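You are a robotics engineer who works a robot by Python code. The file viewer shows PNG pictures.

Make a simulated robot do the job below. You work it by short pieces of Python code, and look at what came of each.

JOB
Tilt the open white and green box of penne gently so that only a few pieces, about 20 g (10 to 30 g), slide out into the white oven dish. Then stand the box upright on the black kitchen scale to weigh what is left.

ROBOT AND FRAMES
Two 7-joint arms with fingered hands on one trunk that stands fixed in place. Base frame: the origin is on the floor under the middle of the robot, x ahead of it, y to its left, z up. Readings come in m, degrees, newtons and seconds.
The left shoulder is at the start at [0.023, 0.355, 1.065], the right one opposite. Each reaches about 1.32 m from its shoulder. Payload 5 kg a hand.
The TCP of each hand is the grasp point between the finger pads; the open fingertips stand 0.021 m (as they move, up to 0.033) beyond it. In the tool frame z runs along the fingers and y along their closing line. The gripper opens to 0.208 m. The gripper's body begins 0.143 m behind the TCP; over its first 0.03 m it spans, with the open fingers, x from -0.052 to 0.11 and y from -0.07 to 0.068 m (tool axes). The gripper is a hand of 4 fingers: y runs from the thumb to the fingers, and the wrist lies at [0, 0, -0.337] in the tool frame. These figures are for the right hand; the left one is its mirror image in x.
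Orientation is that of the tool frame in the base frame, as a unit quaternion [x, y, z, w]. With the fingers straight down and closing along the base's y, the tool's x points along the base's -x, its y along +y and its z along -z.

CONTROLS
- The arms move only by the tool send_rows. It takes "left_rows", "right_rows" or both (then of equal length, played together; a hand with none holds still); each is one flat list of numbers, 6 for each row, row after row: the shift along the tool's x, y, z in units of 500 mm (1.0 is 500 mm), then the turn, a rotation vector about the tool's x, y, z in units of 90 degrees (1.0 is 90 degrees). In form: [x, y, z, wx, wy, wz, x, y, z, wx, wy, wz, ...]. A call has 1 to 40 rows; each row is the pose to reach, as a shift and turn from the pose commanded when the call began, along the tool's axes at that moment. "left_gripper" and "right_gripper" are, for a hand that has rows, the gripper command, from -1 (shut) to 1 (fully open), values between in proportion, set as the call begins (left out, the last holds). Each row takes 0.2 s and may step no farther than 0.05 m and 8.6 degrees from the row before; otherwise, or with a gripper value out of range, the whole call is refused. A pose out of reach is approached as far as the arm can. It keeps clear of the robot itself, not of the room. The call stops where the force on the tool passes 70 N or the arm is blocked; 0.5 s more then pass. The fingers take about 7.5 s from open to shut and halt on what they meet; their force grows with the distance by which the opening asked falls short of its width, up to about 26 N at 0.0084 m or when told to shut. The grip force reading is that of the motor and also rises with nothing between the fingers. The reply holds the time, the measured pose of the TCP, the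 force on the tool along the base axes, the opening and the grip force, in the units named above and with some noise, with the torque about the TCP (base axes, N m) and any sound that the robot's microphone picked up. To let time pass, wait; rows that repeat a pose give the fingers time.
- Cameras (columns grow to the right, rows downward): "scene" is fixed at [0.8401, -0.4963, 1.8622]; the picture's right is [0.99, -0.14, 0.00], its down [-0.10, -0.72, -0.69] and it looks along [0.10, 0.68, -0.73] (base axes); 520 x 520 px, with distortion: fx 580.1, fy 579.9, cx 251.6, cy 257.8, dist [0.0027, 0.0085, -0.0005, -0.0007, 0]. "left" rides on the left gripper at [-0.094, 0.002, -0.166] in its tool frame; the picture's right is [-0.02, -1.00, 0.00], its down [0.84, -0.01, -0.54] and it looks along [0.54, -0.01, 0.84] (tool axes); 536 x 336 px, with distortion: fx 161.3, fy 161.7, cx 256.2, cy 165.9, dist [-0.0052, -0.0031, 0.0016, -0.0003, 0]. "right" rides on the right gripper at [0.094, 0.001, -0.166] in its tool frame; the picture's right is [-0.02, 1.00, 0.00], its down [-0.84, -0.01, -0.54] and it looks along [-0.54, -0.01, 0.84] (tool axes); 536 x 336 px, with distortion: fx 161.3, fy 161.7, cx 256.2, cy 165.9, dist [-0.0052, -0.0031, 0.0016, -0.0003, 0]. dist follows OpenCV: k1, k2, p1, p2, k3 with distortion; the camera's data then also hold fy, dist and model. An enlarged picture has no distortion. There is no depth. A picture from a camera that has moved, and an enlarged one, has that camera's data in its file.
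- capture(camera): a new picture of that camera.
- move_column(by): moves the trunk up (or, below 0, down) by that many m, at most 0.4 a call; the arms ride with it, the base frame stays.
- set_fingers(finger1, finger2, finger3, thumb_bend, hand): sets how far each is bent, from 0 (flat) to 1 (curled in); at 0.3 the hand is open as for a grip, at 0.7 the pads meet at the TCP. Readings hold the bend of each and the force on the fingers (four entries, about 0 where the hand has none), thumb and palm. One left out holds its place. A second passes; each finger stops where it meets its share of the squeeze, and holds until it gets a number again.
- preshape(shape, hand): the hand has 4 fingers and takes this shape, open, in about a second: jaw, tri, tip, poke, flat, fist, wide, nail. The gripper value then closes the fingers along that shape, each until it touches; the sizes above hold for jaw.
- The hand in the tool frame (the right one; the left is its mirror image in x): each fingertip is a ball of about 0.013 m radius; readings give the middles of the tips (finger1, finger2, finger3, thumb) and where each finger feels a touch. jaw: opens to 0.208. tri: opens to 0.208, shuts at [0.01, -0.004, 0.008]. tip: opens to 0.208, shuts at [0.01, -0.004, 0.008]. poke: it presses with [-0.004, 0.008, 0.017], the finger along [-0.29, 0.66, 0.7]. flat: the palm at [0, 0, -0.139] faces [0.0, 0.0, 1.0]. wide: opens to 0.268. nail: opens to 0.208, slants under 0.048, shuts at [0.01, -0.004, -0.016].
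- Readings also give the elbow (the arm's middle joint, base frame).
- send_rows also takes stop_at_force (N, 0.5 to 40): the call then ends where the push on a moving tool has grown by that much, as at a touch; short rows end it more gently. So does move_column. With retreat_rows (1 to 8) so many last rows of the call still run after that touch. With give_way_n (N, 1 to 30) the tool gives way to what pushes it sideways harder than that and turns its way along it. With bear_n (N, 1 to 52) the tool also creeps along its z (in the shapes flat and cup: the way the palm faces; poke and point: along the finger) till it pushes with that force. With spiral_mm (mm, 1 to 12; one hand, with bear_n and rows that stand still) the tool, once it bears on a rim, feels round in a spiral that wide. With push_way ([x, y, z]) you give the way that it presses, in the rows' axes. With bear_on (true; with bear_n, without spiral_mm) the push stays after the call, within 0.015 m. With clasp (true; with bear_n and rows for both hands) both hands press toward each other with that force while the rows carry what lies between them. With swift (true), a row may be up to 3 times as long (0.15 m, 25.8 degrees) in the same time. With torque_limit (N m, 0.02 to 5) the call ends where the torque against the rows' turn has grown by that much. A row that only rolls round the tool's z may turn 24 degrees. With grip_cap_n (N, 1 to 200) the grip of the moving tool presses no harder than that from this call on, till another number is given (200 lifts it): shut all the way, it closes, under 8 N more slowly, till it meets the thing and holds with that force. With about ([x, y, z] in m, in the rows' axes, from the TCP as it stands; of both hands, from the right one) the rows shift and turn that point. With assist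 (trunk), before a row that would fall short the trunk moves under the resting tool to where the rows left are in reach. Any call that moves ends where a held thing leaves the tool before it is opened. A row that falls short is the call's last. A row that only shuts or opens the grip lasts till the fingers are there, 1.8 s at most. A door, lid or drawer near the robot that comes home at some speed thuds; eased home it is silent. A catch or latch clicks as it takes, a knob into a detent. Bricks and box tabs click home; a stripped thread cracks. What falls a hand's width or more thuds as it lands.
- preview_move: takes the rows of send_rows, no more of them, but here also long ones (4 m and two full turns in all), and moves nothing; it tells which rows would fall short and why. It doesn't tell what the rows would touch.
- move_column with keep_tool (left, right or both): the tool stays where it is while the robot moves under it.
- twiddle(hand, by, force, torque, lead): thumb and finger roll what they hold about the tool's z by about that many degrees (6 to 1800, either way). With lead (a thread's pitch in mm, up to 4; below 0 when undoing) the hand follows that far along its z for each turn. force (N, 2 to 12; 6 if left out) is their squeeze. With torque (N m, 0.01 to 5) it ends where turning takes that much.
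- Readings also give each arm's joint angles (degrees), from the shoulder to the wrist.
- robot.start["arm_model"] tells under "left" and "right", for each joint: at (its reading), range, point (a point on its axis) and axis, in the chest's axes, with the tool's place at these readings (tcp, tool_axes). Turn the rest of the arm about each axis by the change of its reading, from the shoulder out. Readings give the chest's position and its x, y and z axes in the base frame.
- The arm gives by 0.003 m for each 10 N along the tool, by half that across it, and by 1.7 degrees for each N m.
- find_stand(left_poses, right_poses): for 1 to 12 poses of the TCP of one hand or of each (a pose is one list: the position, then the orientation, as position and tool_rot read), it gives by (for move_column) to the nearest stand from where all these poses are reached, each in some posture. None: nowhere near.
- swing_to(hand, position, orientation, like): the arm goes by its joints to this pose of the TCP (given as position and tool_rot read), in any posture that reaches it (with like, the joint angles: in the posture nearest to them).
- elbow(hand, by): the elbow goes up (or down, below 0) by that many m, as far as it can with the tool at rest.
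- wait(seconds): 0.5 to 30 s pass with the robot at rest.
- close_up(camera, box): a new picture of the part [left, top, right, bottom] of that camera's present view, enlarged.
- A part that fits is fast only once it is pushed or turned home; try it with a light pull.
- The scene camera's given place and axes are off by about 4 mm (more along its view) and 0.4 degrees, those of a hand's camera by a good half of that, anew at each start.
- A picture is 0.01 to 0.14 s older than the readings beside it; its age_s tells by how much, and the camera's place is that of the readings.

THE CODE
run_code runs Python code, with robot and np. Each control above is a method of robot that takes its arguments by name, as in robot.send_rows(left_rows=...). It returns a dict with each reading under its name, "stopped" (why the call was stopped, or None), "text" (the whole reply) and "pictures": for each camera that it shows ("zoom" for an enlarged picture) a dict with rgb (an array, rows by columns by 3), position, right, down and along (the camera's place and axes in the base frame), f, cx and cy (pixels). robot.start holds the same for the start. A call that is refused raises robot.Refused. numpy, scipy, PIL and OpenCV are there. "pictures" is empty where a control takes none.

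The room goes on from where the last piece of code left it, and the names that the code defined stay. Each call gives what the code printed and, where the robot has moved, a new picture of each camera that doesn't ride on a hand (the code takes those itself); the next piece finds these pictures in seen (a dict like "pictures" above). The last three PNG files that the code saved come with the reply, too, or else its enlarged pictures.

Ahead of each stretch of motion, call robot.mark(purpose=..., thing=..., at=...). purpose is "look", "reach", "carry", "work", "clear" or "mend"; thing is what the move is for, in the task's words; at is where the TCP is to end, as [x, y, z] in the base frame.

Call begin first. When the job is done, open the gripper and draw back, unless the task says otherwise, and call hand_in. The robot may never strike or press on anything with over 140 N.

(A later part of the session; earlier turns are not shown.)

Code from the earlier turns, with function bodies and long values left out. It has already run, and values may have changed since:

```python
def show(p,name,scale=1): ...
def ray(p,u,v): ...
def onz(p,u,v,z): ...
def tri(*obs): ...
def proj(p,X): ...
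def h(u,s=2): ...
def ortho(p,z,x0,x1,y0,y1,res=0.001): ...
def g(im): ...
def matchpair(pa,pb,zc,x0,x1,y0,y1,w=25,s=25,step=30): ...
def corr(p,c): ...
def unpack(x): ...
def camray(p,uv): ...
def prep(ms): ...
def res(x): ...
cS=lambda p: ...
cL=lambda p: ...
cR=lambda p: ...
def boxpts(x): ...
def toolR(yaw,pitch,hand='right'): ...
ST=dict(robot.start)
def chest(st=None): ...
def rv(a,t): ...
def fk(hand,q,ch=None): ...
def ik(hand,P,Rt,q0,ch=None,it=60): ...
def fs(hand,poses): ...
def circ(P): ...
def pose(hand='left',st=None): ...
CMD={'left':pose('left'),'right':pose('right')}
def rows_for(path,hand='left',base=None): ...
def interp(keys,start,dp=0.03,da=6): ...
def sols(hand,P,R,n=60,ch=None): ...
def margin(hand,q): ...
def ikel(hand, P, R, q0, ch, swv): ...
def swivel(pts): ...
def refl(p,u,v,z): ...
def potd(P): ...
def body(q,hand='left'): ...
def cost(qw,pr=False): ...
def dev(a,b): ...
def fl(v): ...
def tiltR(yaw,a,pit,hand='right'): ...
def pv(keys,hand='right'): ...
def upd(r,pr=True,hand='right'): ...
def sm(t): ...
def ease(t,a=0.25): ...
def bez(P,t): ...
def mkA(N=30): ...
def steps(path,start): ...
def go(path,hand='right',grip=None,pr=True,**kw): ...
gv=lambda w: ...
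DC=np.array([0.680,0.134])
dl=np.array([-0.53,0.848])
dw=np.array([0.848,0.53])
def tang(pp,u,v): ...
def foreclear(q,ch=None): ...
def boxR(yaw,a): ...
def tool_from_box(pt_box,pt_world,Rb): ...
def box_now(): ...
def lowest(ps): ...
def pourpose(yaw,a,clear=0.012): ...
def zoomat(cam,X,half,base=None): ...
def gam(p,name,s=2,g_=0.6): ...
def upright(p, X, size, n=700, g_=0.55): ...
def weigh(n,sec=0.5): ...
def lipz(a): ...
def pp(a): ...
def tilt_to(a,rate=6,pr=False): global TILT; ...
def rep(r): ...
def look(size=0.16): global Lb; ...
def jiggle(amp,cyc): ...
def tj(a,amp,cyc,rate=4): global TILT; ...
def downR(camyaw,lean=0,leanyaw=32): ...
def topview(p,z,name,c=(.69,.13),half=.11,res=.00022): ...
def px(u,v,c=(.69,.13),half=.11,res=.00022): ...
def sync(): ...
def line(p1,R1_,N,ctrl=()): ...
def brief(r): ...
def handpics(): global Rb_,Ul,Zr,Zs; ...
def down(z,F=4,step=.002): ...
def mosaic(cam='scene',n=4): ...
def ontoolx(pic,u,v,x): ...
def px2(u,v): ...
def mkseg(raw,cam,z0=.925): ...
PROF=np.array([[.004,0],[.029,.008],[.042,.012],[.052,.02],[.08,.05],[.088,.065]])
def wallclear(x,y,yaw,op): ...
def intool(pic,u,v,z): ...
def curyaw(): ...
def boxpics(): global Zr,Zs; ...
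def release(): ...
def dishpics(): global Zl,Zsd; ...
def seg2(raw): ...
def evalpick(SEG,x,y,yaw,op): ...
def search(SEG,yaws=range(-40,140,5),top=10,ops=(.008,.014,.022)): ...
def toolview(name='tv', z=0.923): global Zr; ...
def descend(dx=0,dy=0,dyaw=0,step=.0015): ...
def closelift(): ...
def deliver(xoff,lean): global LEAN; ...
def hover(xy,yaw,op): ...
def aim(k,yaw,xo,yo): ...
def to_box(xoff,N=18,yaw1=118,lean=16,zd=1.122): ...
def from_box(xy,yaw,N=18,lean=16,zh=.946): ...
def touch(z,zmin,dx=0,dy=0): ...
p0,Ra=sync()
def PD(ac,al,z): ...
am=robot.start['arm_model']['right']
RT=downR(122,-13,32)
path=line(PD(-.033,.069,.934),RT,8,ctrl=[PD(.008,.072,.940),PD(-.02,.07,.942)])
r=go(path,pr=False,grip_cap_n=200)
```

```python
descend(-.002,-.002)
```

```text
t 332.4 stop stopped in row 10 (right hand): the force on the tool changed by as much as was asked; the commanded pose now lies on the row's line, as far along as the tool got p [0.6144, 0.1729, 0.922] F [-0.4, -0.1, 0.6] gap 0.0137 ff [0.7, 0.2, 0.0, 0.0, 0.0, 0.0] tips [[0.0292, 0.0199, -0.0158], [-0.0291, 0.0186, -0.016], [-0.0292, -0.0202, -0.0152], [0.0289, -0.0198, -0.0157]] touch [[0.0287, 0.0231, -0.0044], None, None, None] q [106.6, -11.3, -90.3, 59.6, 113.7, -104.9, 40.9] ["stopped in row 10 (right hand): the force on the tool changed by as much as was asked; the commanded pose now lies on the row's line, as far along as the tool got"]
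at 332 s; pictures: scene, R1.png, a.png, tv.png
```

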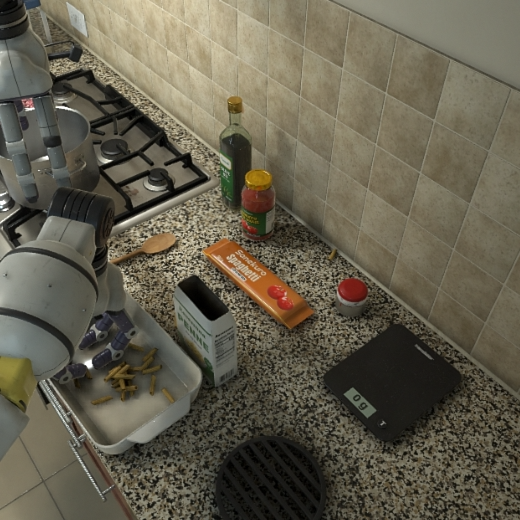

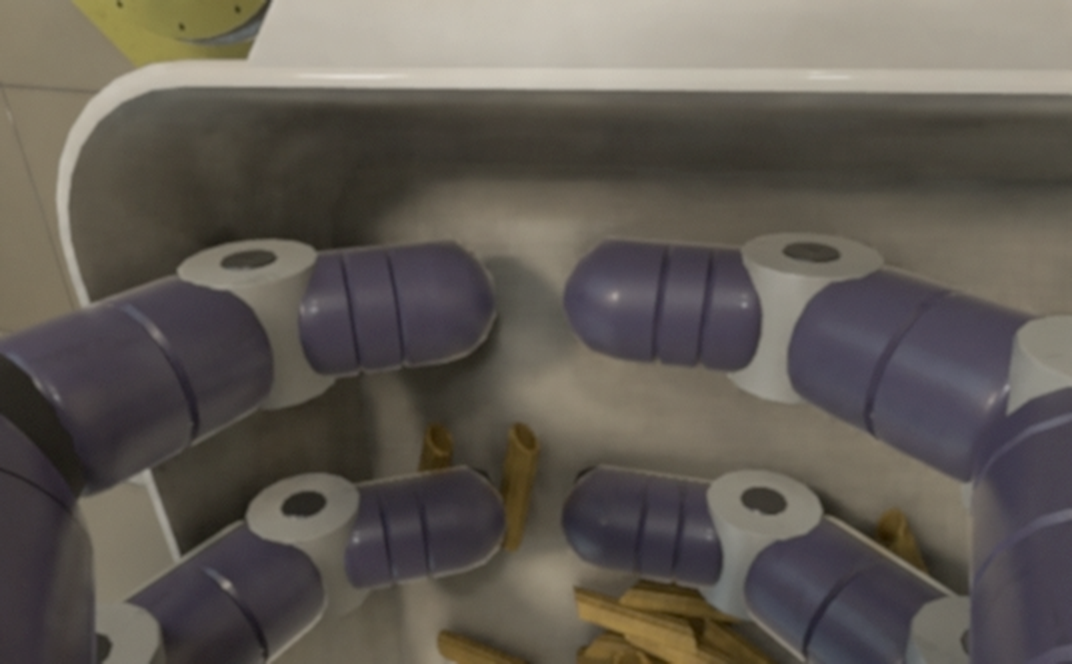

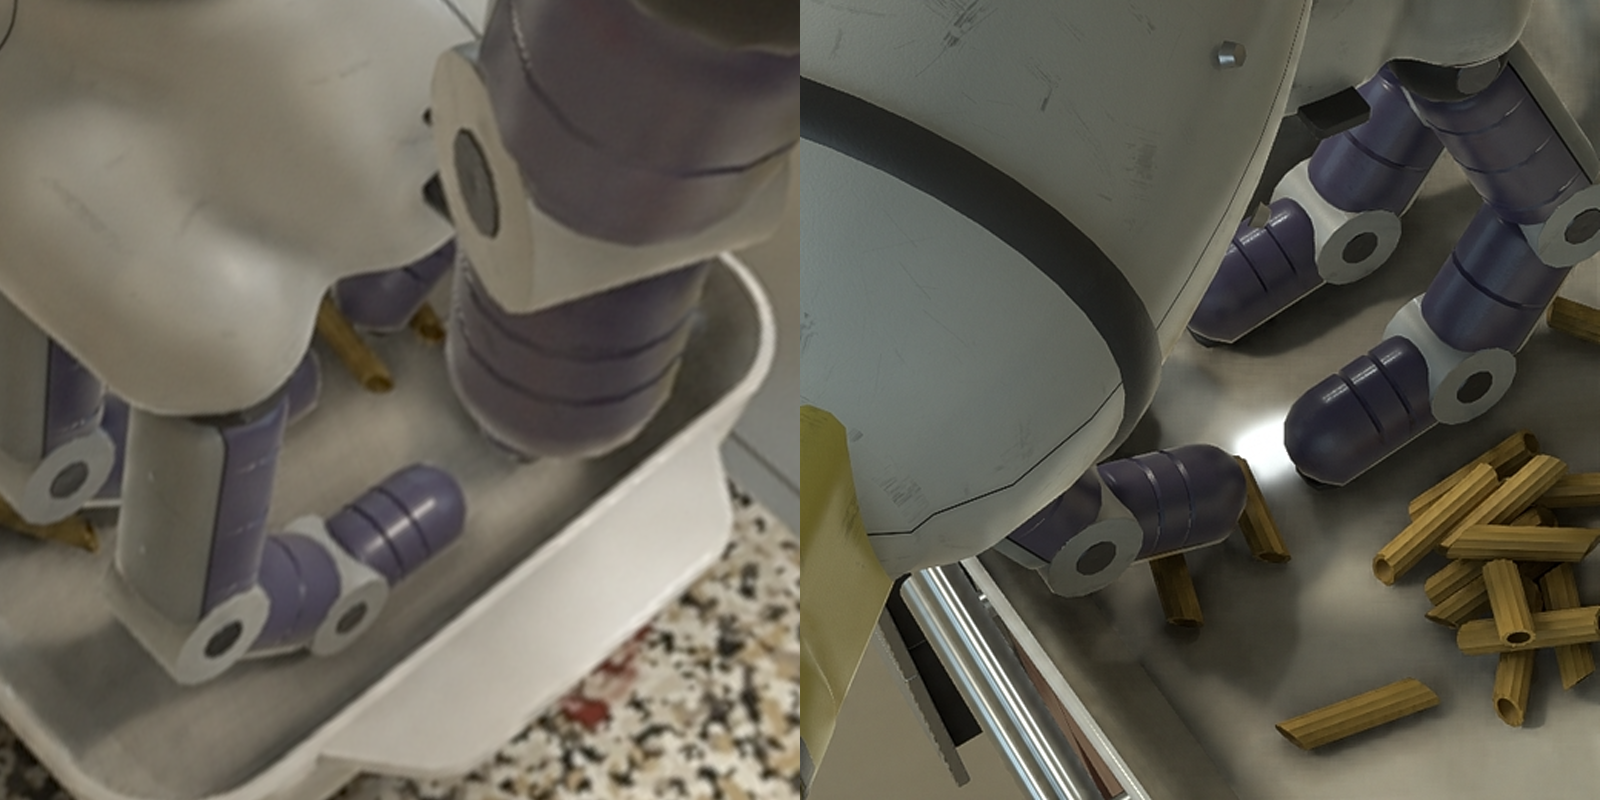

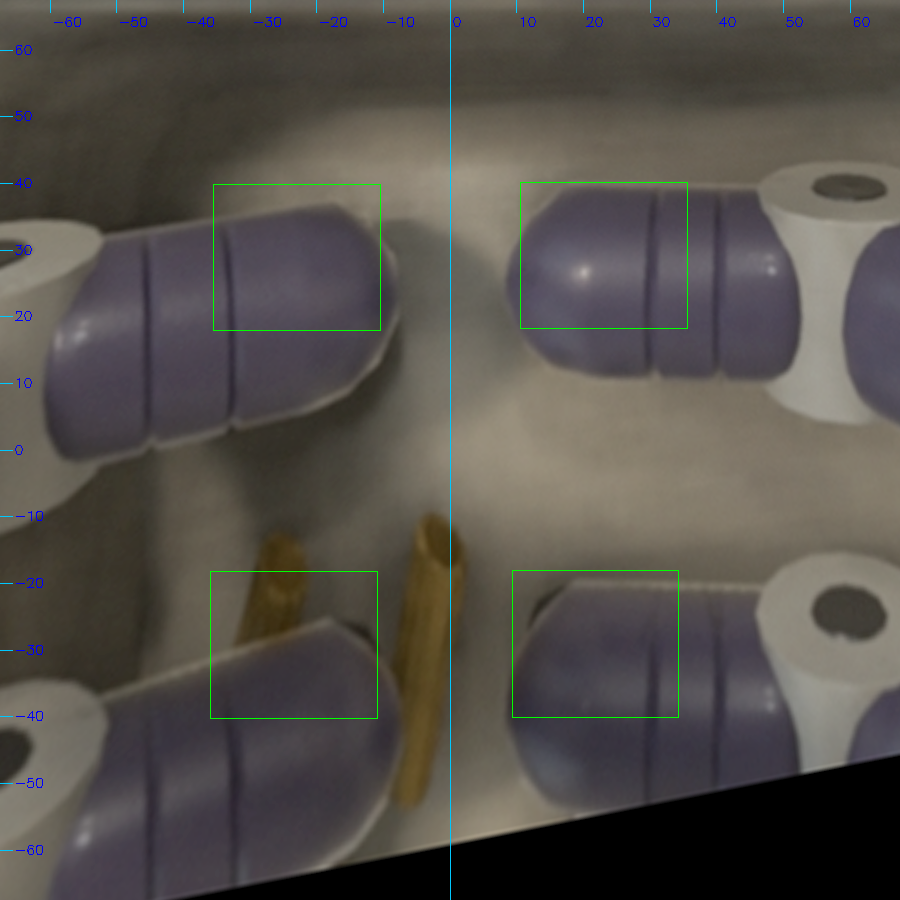

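```python
def tiltpose(t,al,op=.0136,wall=.103,side=-1,zf=.9208):
    a=np.radians(t);yb=op/2+.013
    zb=zf+.013+2*yb*np.sin(a)
    pr=np.array([(y-.013,h_-.013) for y,h_ in PROF]);yy=pr[:,0]*np.cos(a)-pr[:,1]*np.sin(a);hh=pr[:,1]*np.cos(a)+pr[:,0]*np.sin(a)
    ball=wall-np.interp(.973-zb,hh,yy)
    ac=ball-yb*np.cos(a)+.016*np.sin(a);z=zb-yb*np.sin(a)-.016*np.cos(a)
    return side*ac,z,side*ball
p0,Ra=sync();al=(p0[:2]-DC)@dl;print((p0[:2]-DC)@dw,al)
path=[]
for t in(11.5,10,8.5,7,5.5,4,2.5,1,0):
    ac,z,b=tiltpose(t,al);print(t,ac,z,b);path.append((PD(max(ac,-.035),al-.001,z),downR(122,-t,32)))
path.append((PD(-.011,al-.001,.9178),downR(122)))
r=go(path,pr=False,stop_at_force=5);brief(r);handpics();toolview()
```

```text
-0.035011800000000086 0.06775520000000004
11.5 -0.03974033928898489 0.9220686898275272 -0.05595296148980217
10 -0.036959217739035696 0.92148130986961 -0.053680040406006525
8.5 -0.03403358761008387 0.9209023725265755 -0.05125115112657606
7 -0.03095304333414291 0.9203322745731608 -0.04865554764215872
5.5 -0.027705964903341956 0.9197714067260255 -0.04588127759068851
4 -0.0242793381029506 0.9192201533759764 -0.04291500271818911
2.5 -0.020658542020526877 0.9186788923245239 -0.039741786610002286
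1 -0.016961754481792386 0.9181479945249559 -0.03647950034289239
0 -0.01502666666666666 0.9178 -0.03482666666666666
t 333.7 stop stopped in row 4 (right hand): the force on the tool changed by as much as was asked; the commanded pose now lies on the row's line, as far along as the tool got p [0.6149, 0.1716, 0.9223] F [1.0, 0.7, 1.0] gap 0.0137 ff [0.1, 0.1, 1.2, 0.0, 0.3, 0.1] tips [[0.029, 0.0205, -0.0158], [-0.0291, 0.0186, -0.016], [-0.0292, -0.0187, -0.016], [0.0282, -0.0194, -0.0159]] touch [None, None, [-0.0296, -0.0785, -0.0371], [0.0286, -0.0779, -0.0375]] q [107.0, -10.1, -90.0, 62.4, 112.6, -103.2, 42.2] ["stopped in row 4 (right hand): the force on the tool changed by as much as was asked; the commanded pose now lies on the row's line, as far along as the tool got"]
at 334 s; pictures: scene, R1.png, a.png, tv.png
```

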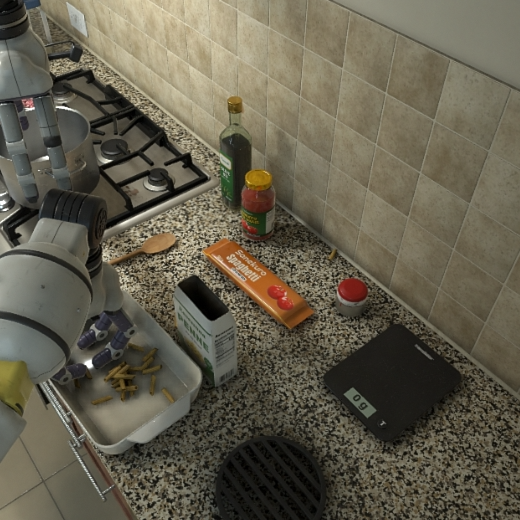

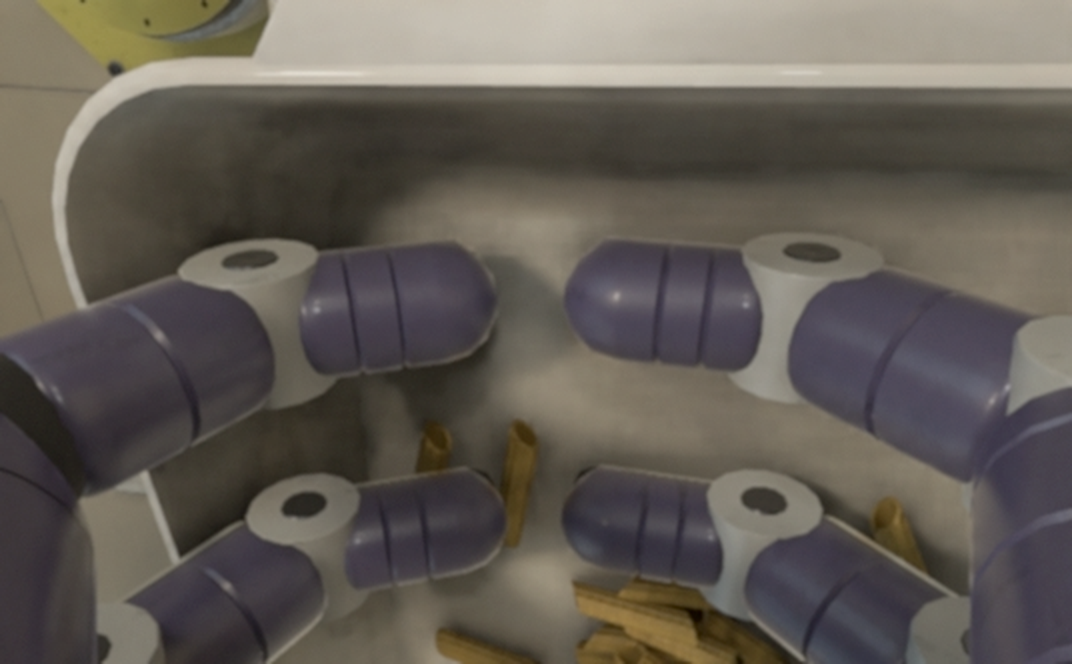

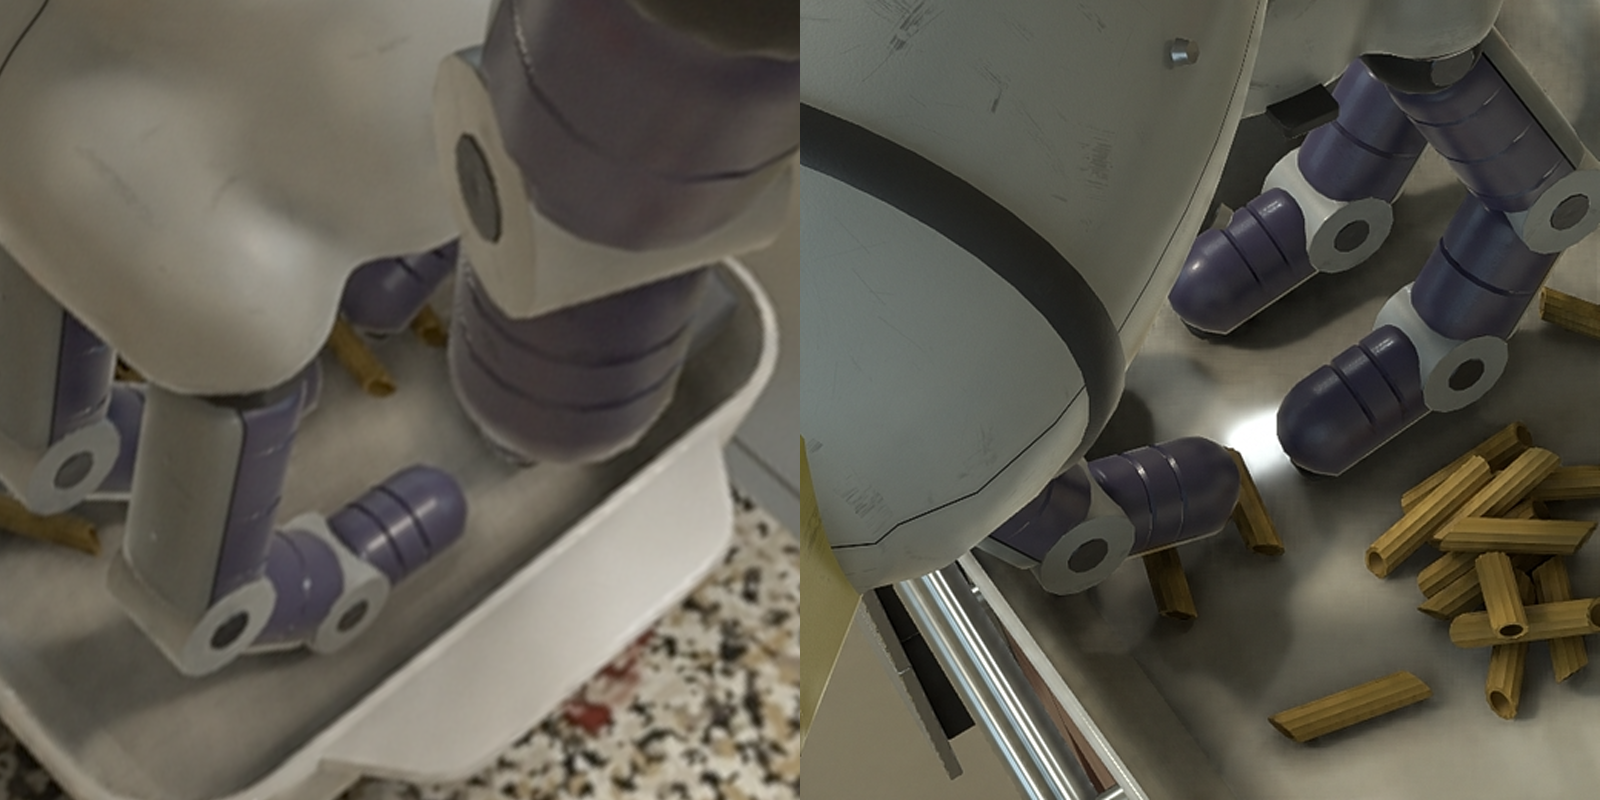

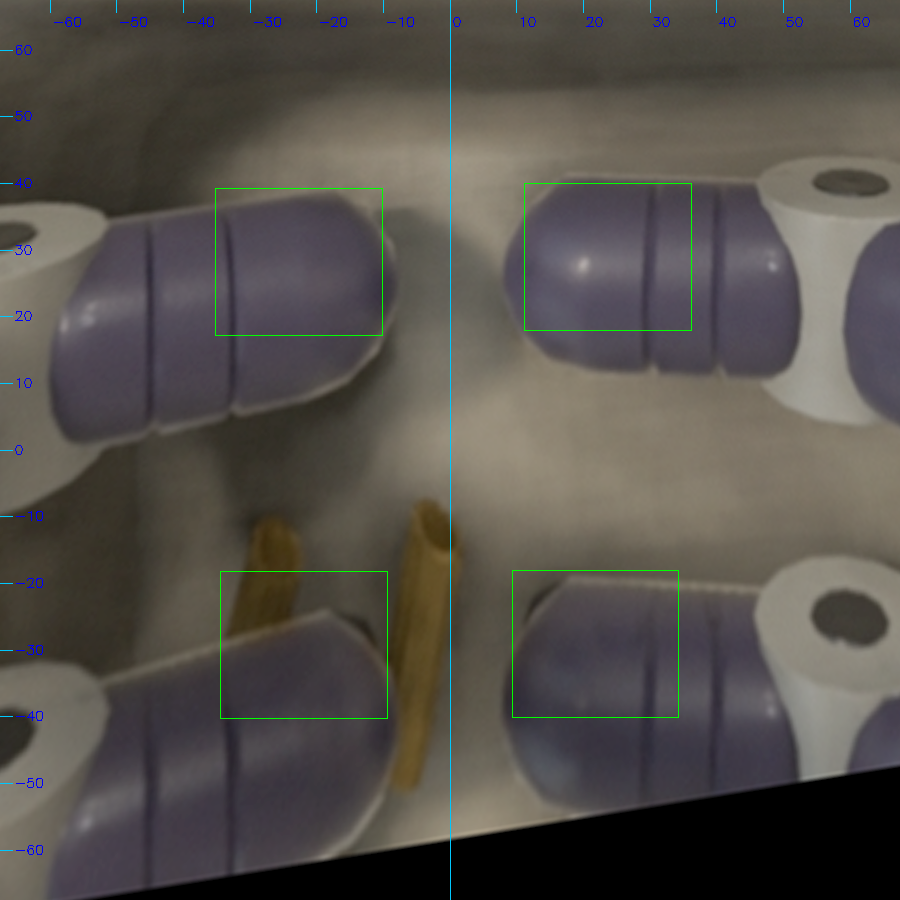

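```python
p0,Ra=sync();print(np.degrees(np.arccos(-Ra.apply([0,0,1])[2])),np.degrees(np.arccos(-pose('right')[1].apply([0,0,1])[2])),(p0[:2]-DC)@dw)
path=[]
for t in(8.5,7,5.5,4,2.5,1,0):
    ac,z,b=tiltpose(t,al,wall=.1005);path.append((PD(ac,al-.001,z),downR(122,-t,32)))
path.append((PD(-.009,al-.001,.9178),downR(122)))
r=go(path,pr=False,stop_at_force=7);brief(r);handpics();toolview()
```

```text
10.830402218230859 10.830402218230859 -0.03527680000000004
t 336.0 stop None p [0.6369, 0.1874, 0.9174] F [-1.2, 0.2, 1.2] gap 0.0137 ff [0.1, 0.1, 0.1, 0.1, 0.1, 0.0] tips [[0.029, 0.0205, -0.0158], [-0.0291, 0.0186, -0.016], [-0.0288, -0.0193, -0.0145], [0.0282, -0.0194, -0.0159]] touch None q [107.4, -6.2, -89.5, 71.0, 106.3, -94.2, 45.9] []
at 336 s; pictures: scene, R1.png, a.png, tv.png
```

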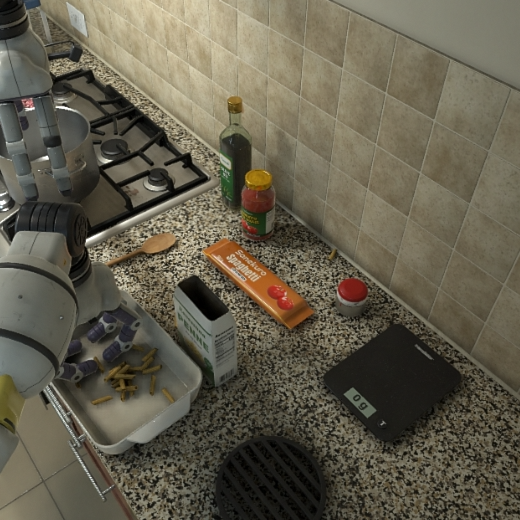

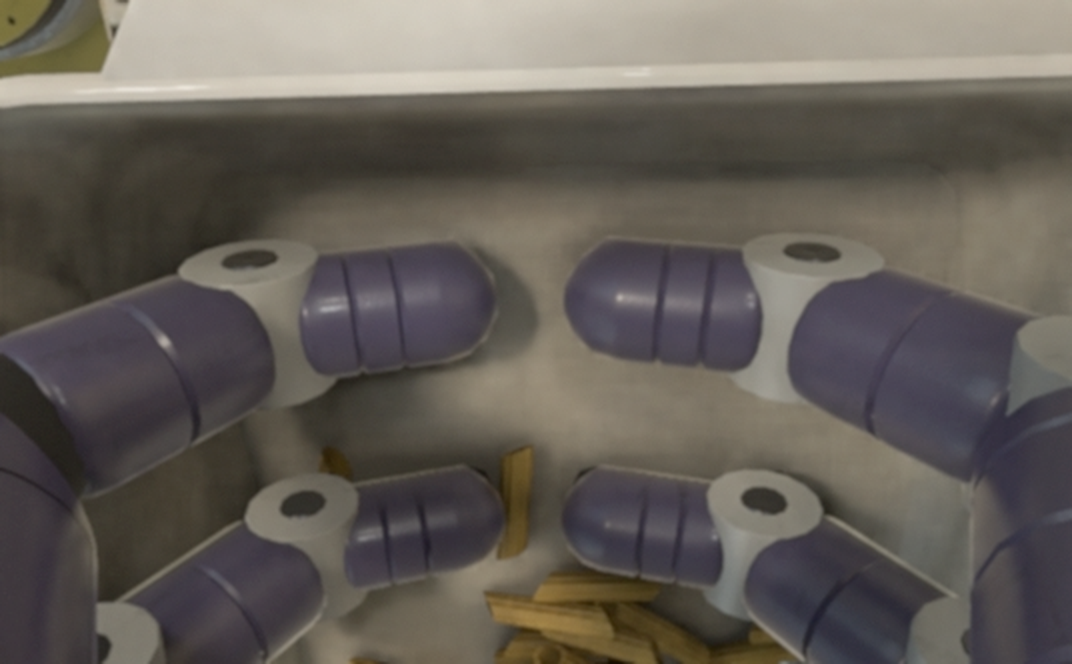

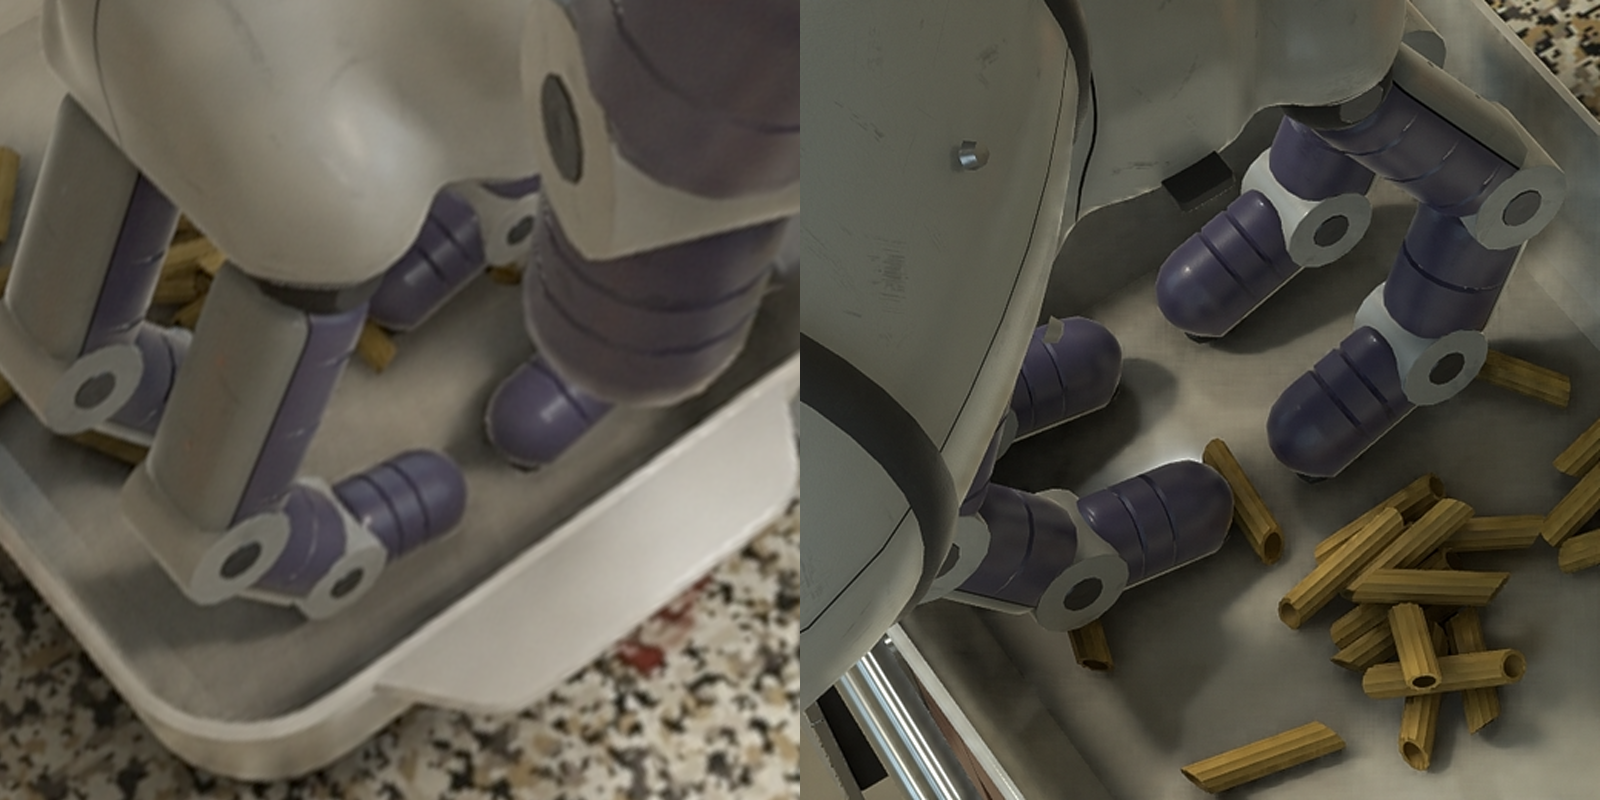

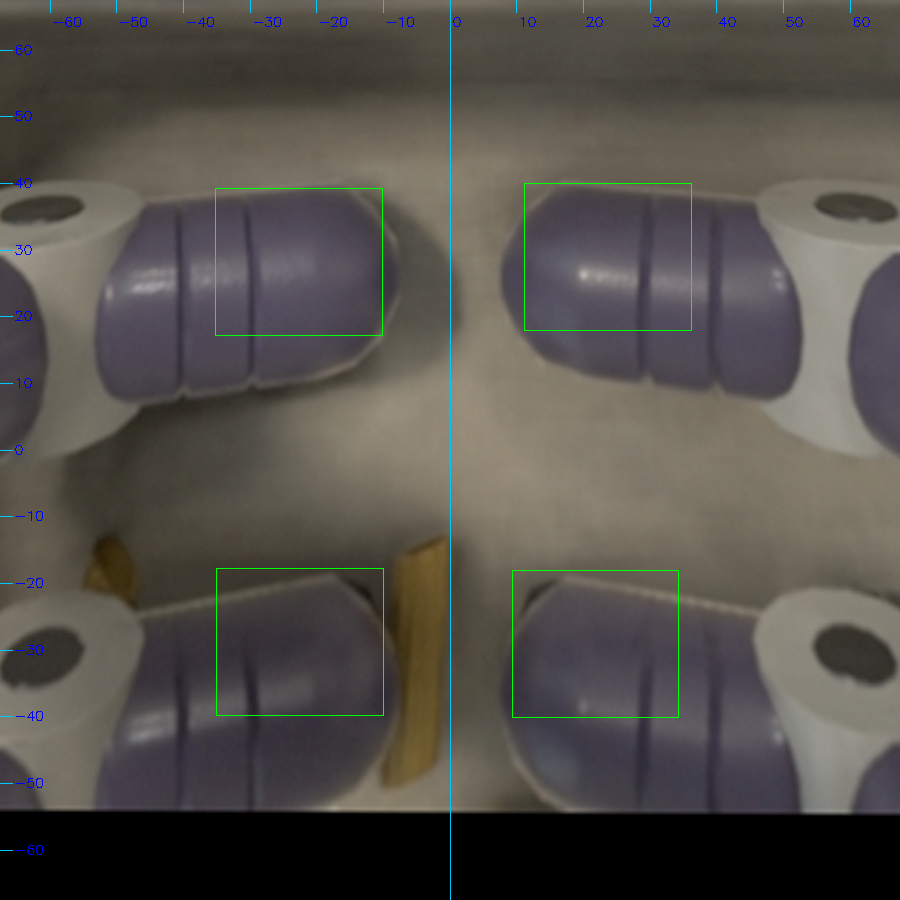

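```python
p0,Ra=sync();r=go([(np.array([*(p0[:2]-.002*dl),.917]),Ra)],pr=False);brief(r)
closelift()
```

```text
t 336.9 stop None p [0.6376, 0.185, 0.918] F [-0.9, 0.2, 0.1] gap 0.0137 ff [0.1, 0.0, 0.1, 0.1, 0.0, 0.0] tips [[0.029, 0.0205, -0.0158], [-0.0291, 0.0186, -0.016], [-0.0288, -0.0193, -0.0145], [0.0282, -0.0194, -0.0159]] touch None q [107.4, -5.8, -89.4, 71.4, 106.2, -94.1, 45.9] []
t 338.3 stop None p [0.638, 0.1847, 0.9196] F [-0.24, 0.06, 1.27] gap 0.0001 ff [0.0, 0.0, 0.0, 0.0, 0.0, 0.0] tips [[0.0295, 0.01, -0.0146], [-0.0284, 0.0106, -0.0142], [-0.0289, -0.0101, -0.0144], [0.0292, -0.0103, -0.014]] touch None q [107.5, -5.9, -89.4, 71.1, 106.3, -94.2, 45.8] []
t 340.8 stop None p [0.6389, 0.1844, 0.9553] F [-0.1, -0.3, 1.0] gap 0.0001 ff [0.1, 0.0, 0.1, 0.0, 0.0, 0.1] tips [[0.029, 0.0106, -0.0143], [-0.0284, 0.0106, -0.0142], [-0.0289, -0.0101, -0.0144], [0.0289, -0.0114, -0.0152]] touch None q [109.7, -6.4, -88.2, 69.1, 108.0, -96.2, 44.8] []
at 344 s; pictures: scene, R1.png, a.png
```

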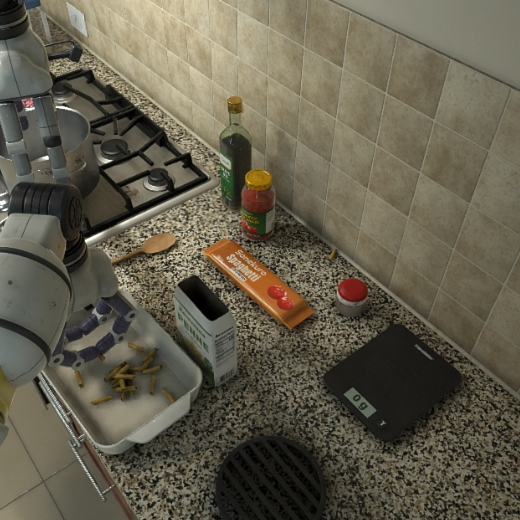

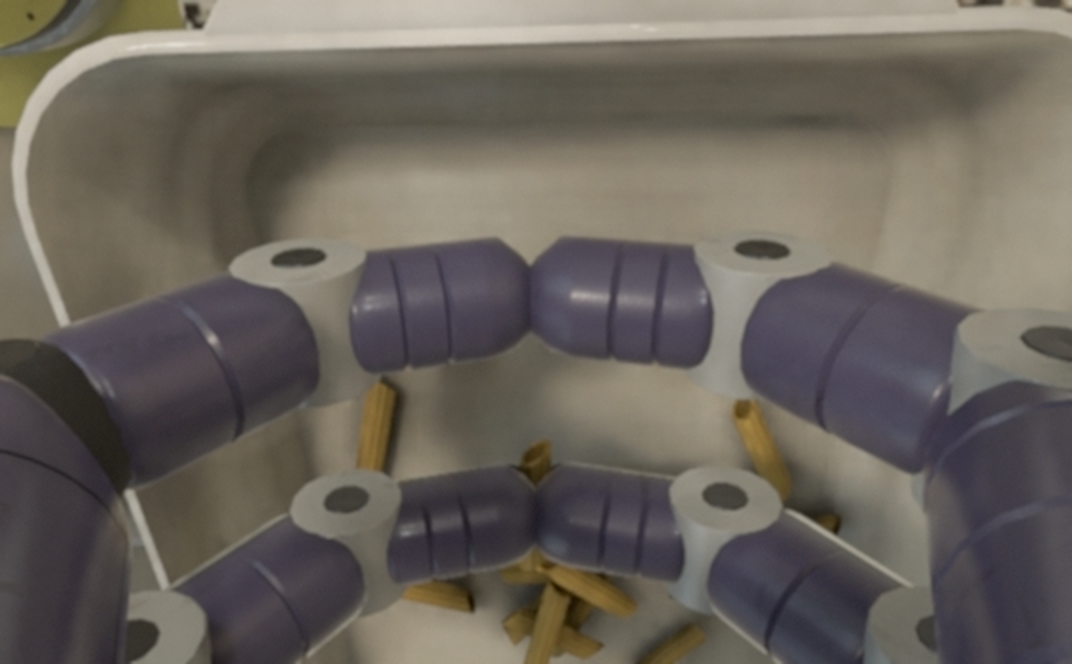

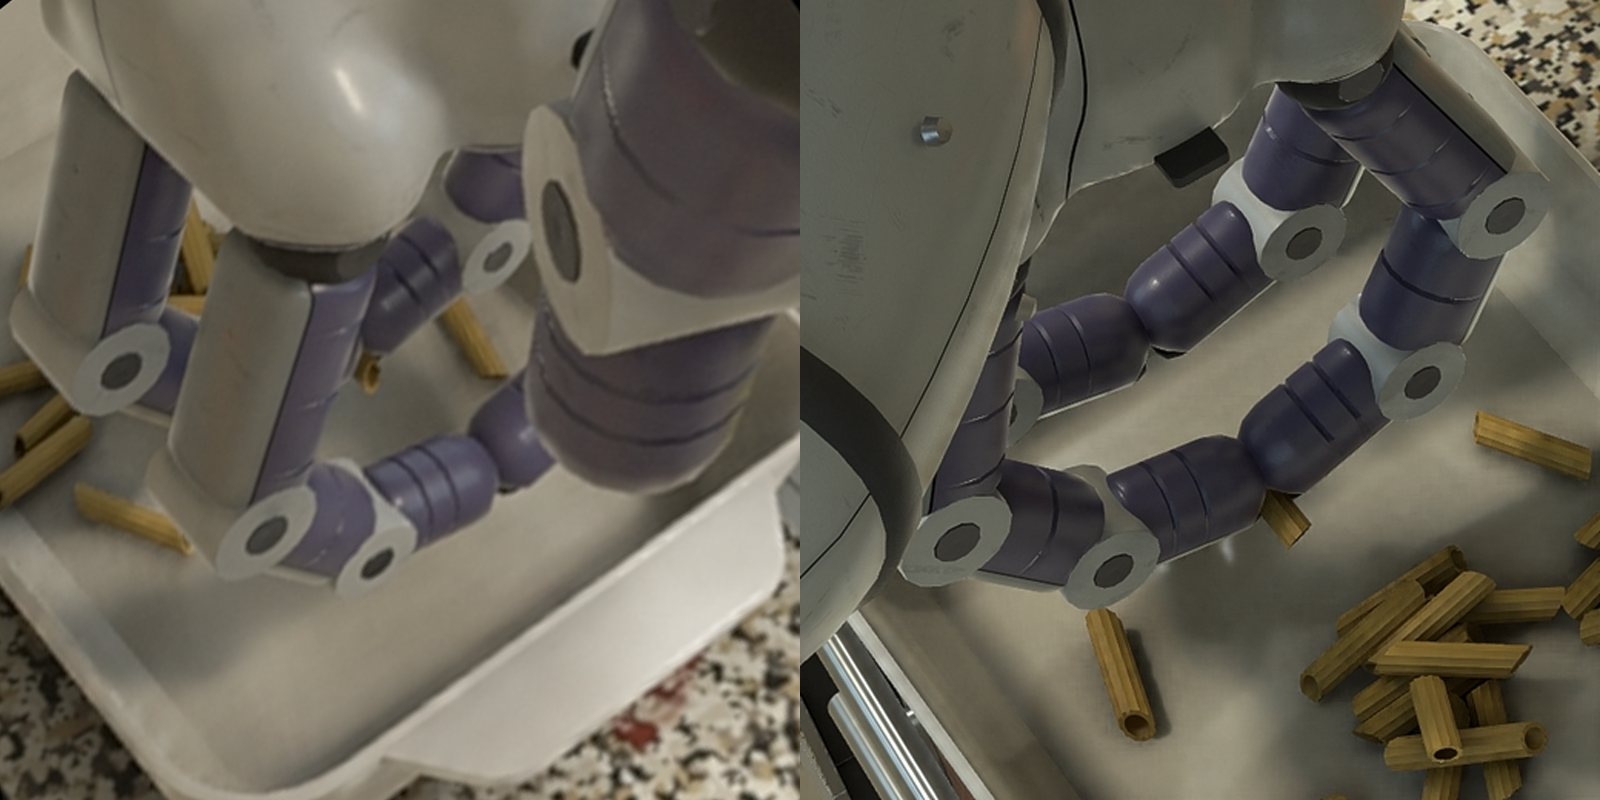

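```python
deliver(-.012,19)
```

```text
(np.float64(0.03366455408385683), np.float64(1.9889461628942875)) every row is in reach
t 350.9 stop None p [0.8463, 0.15, 1.1227] F [-0.3, 0.9, -0.3] gap 0.0001 ff [0.0, 0.0, 0.0, 0.0, 0.0, 0.0] tips [[0.029, 0.0106, -0.0143], [-0.0284, 0.0106, -0.0142], [-0.0289, -0.0101, -0.0144], [0.0289, -0.0114, -0.0152]] touch None q [116.9, -8.1, -86.9, 44.1, 100.2, -91.0, 26.4] []
t 353.3 stop None p [0.8462, 0.15, 1.1231] F [-0.01, -0.01, -0.15] gap 0.0141 ff [0.0, 0.0, 0.1, 0.0, 0.0, 0.0] tips [[0.0292, 0.0201, -0.0158], [-0.0292, 0.0206, -0.0163], [-0.0286, -0.0212, -0.0158], [0.0292, -0.0214, -0.0148]] touch None q [116.9, -8.0, -86.8, 44.1, 100.2, -91.0, 26.4] []
at 354 s; pictures: scene, box.png, b.png, a.png
```

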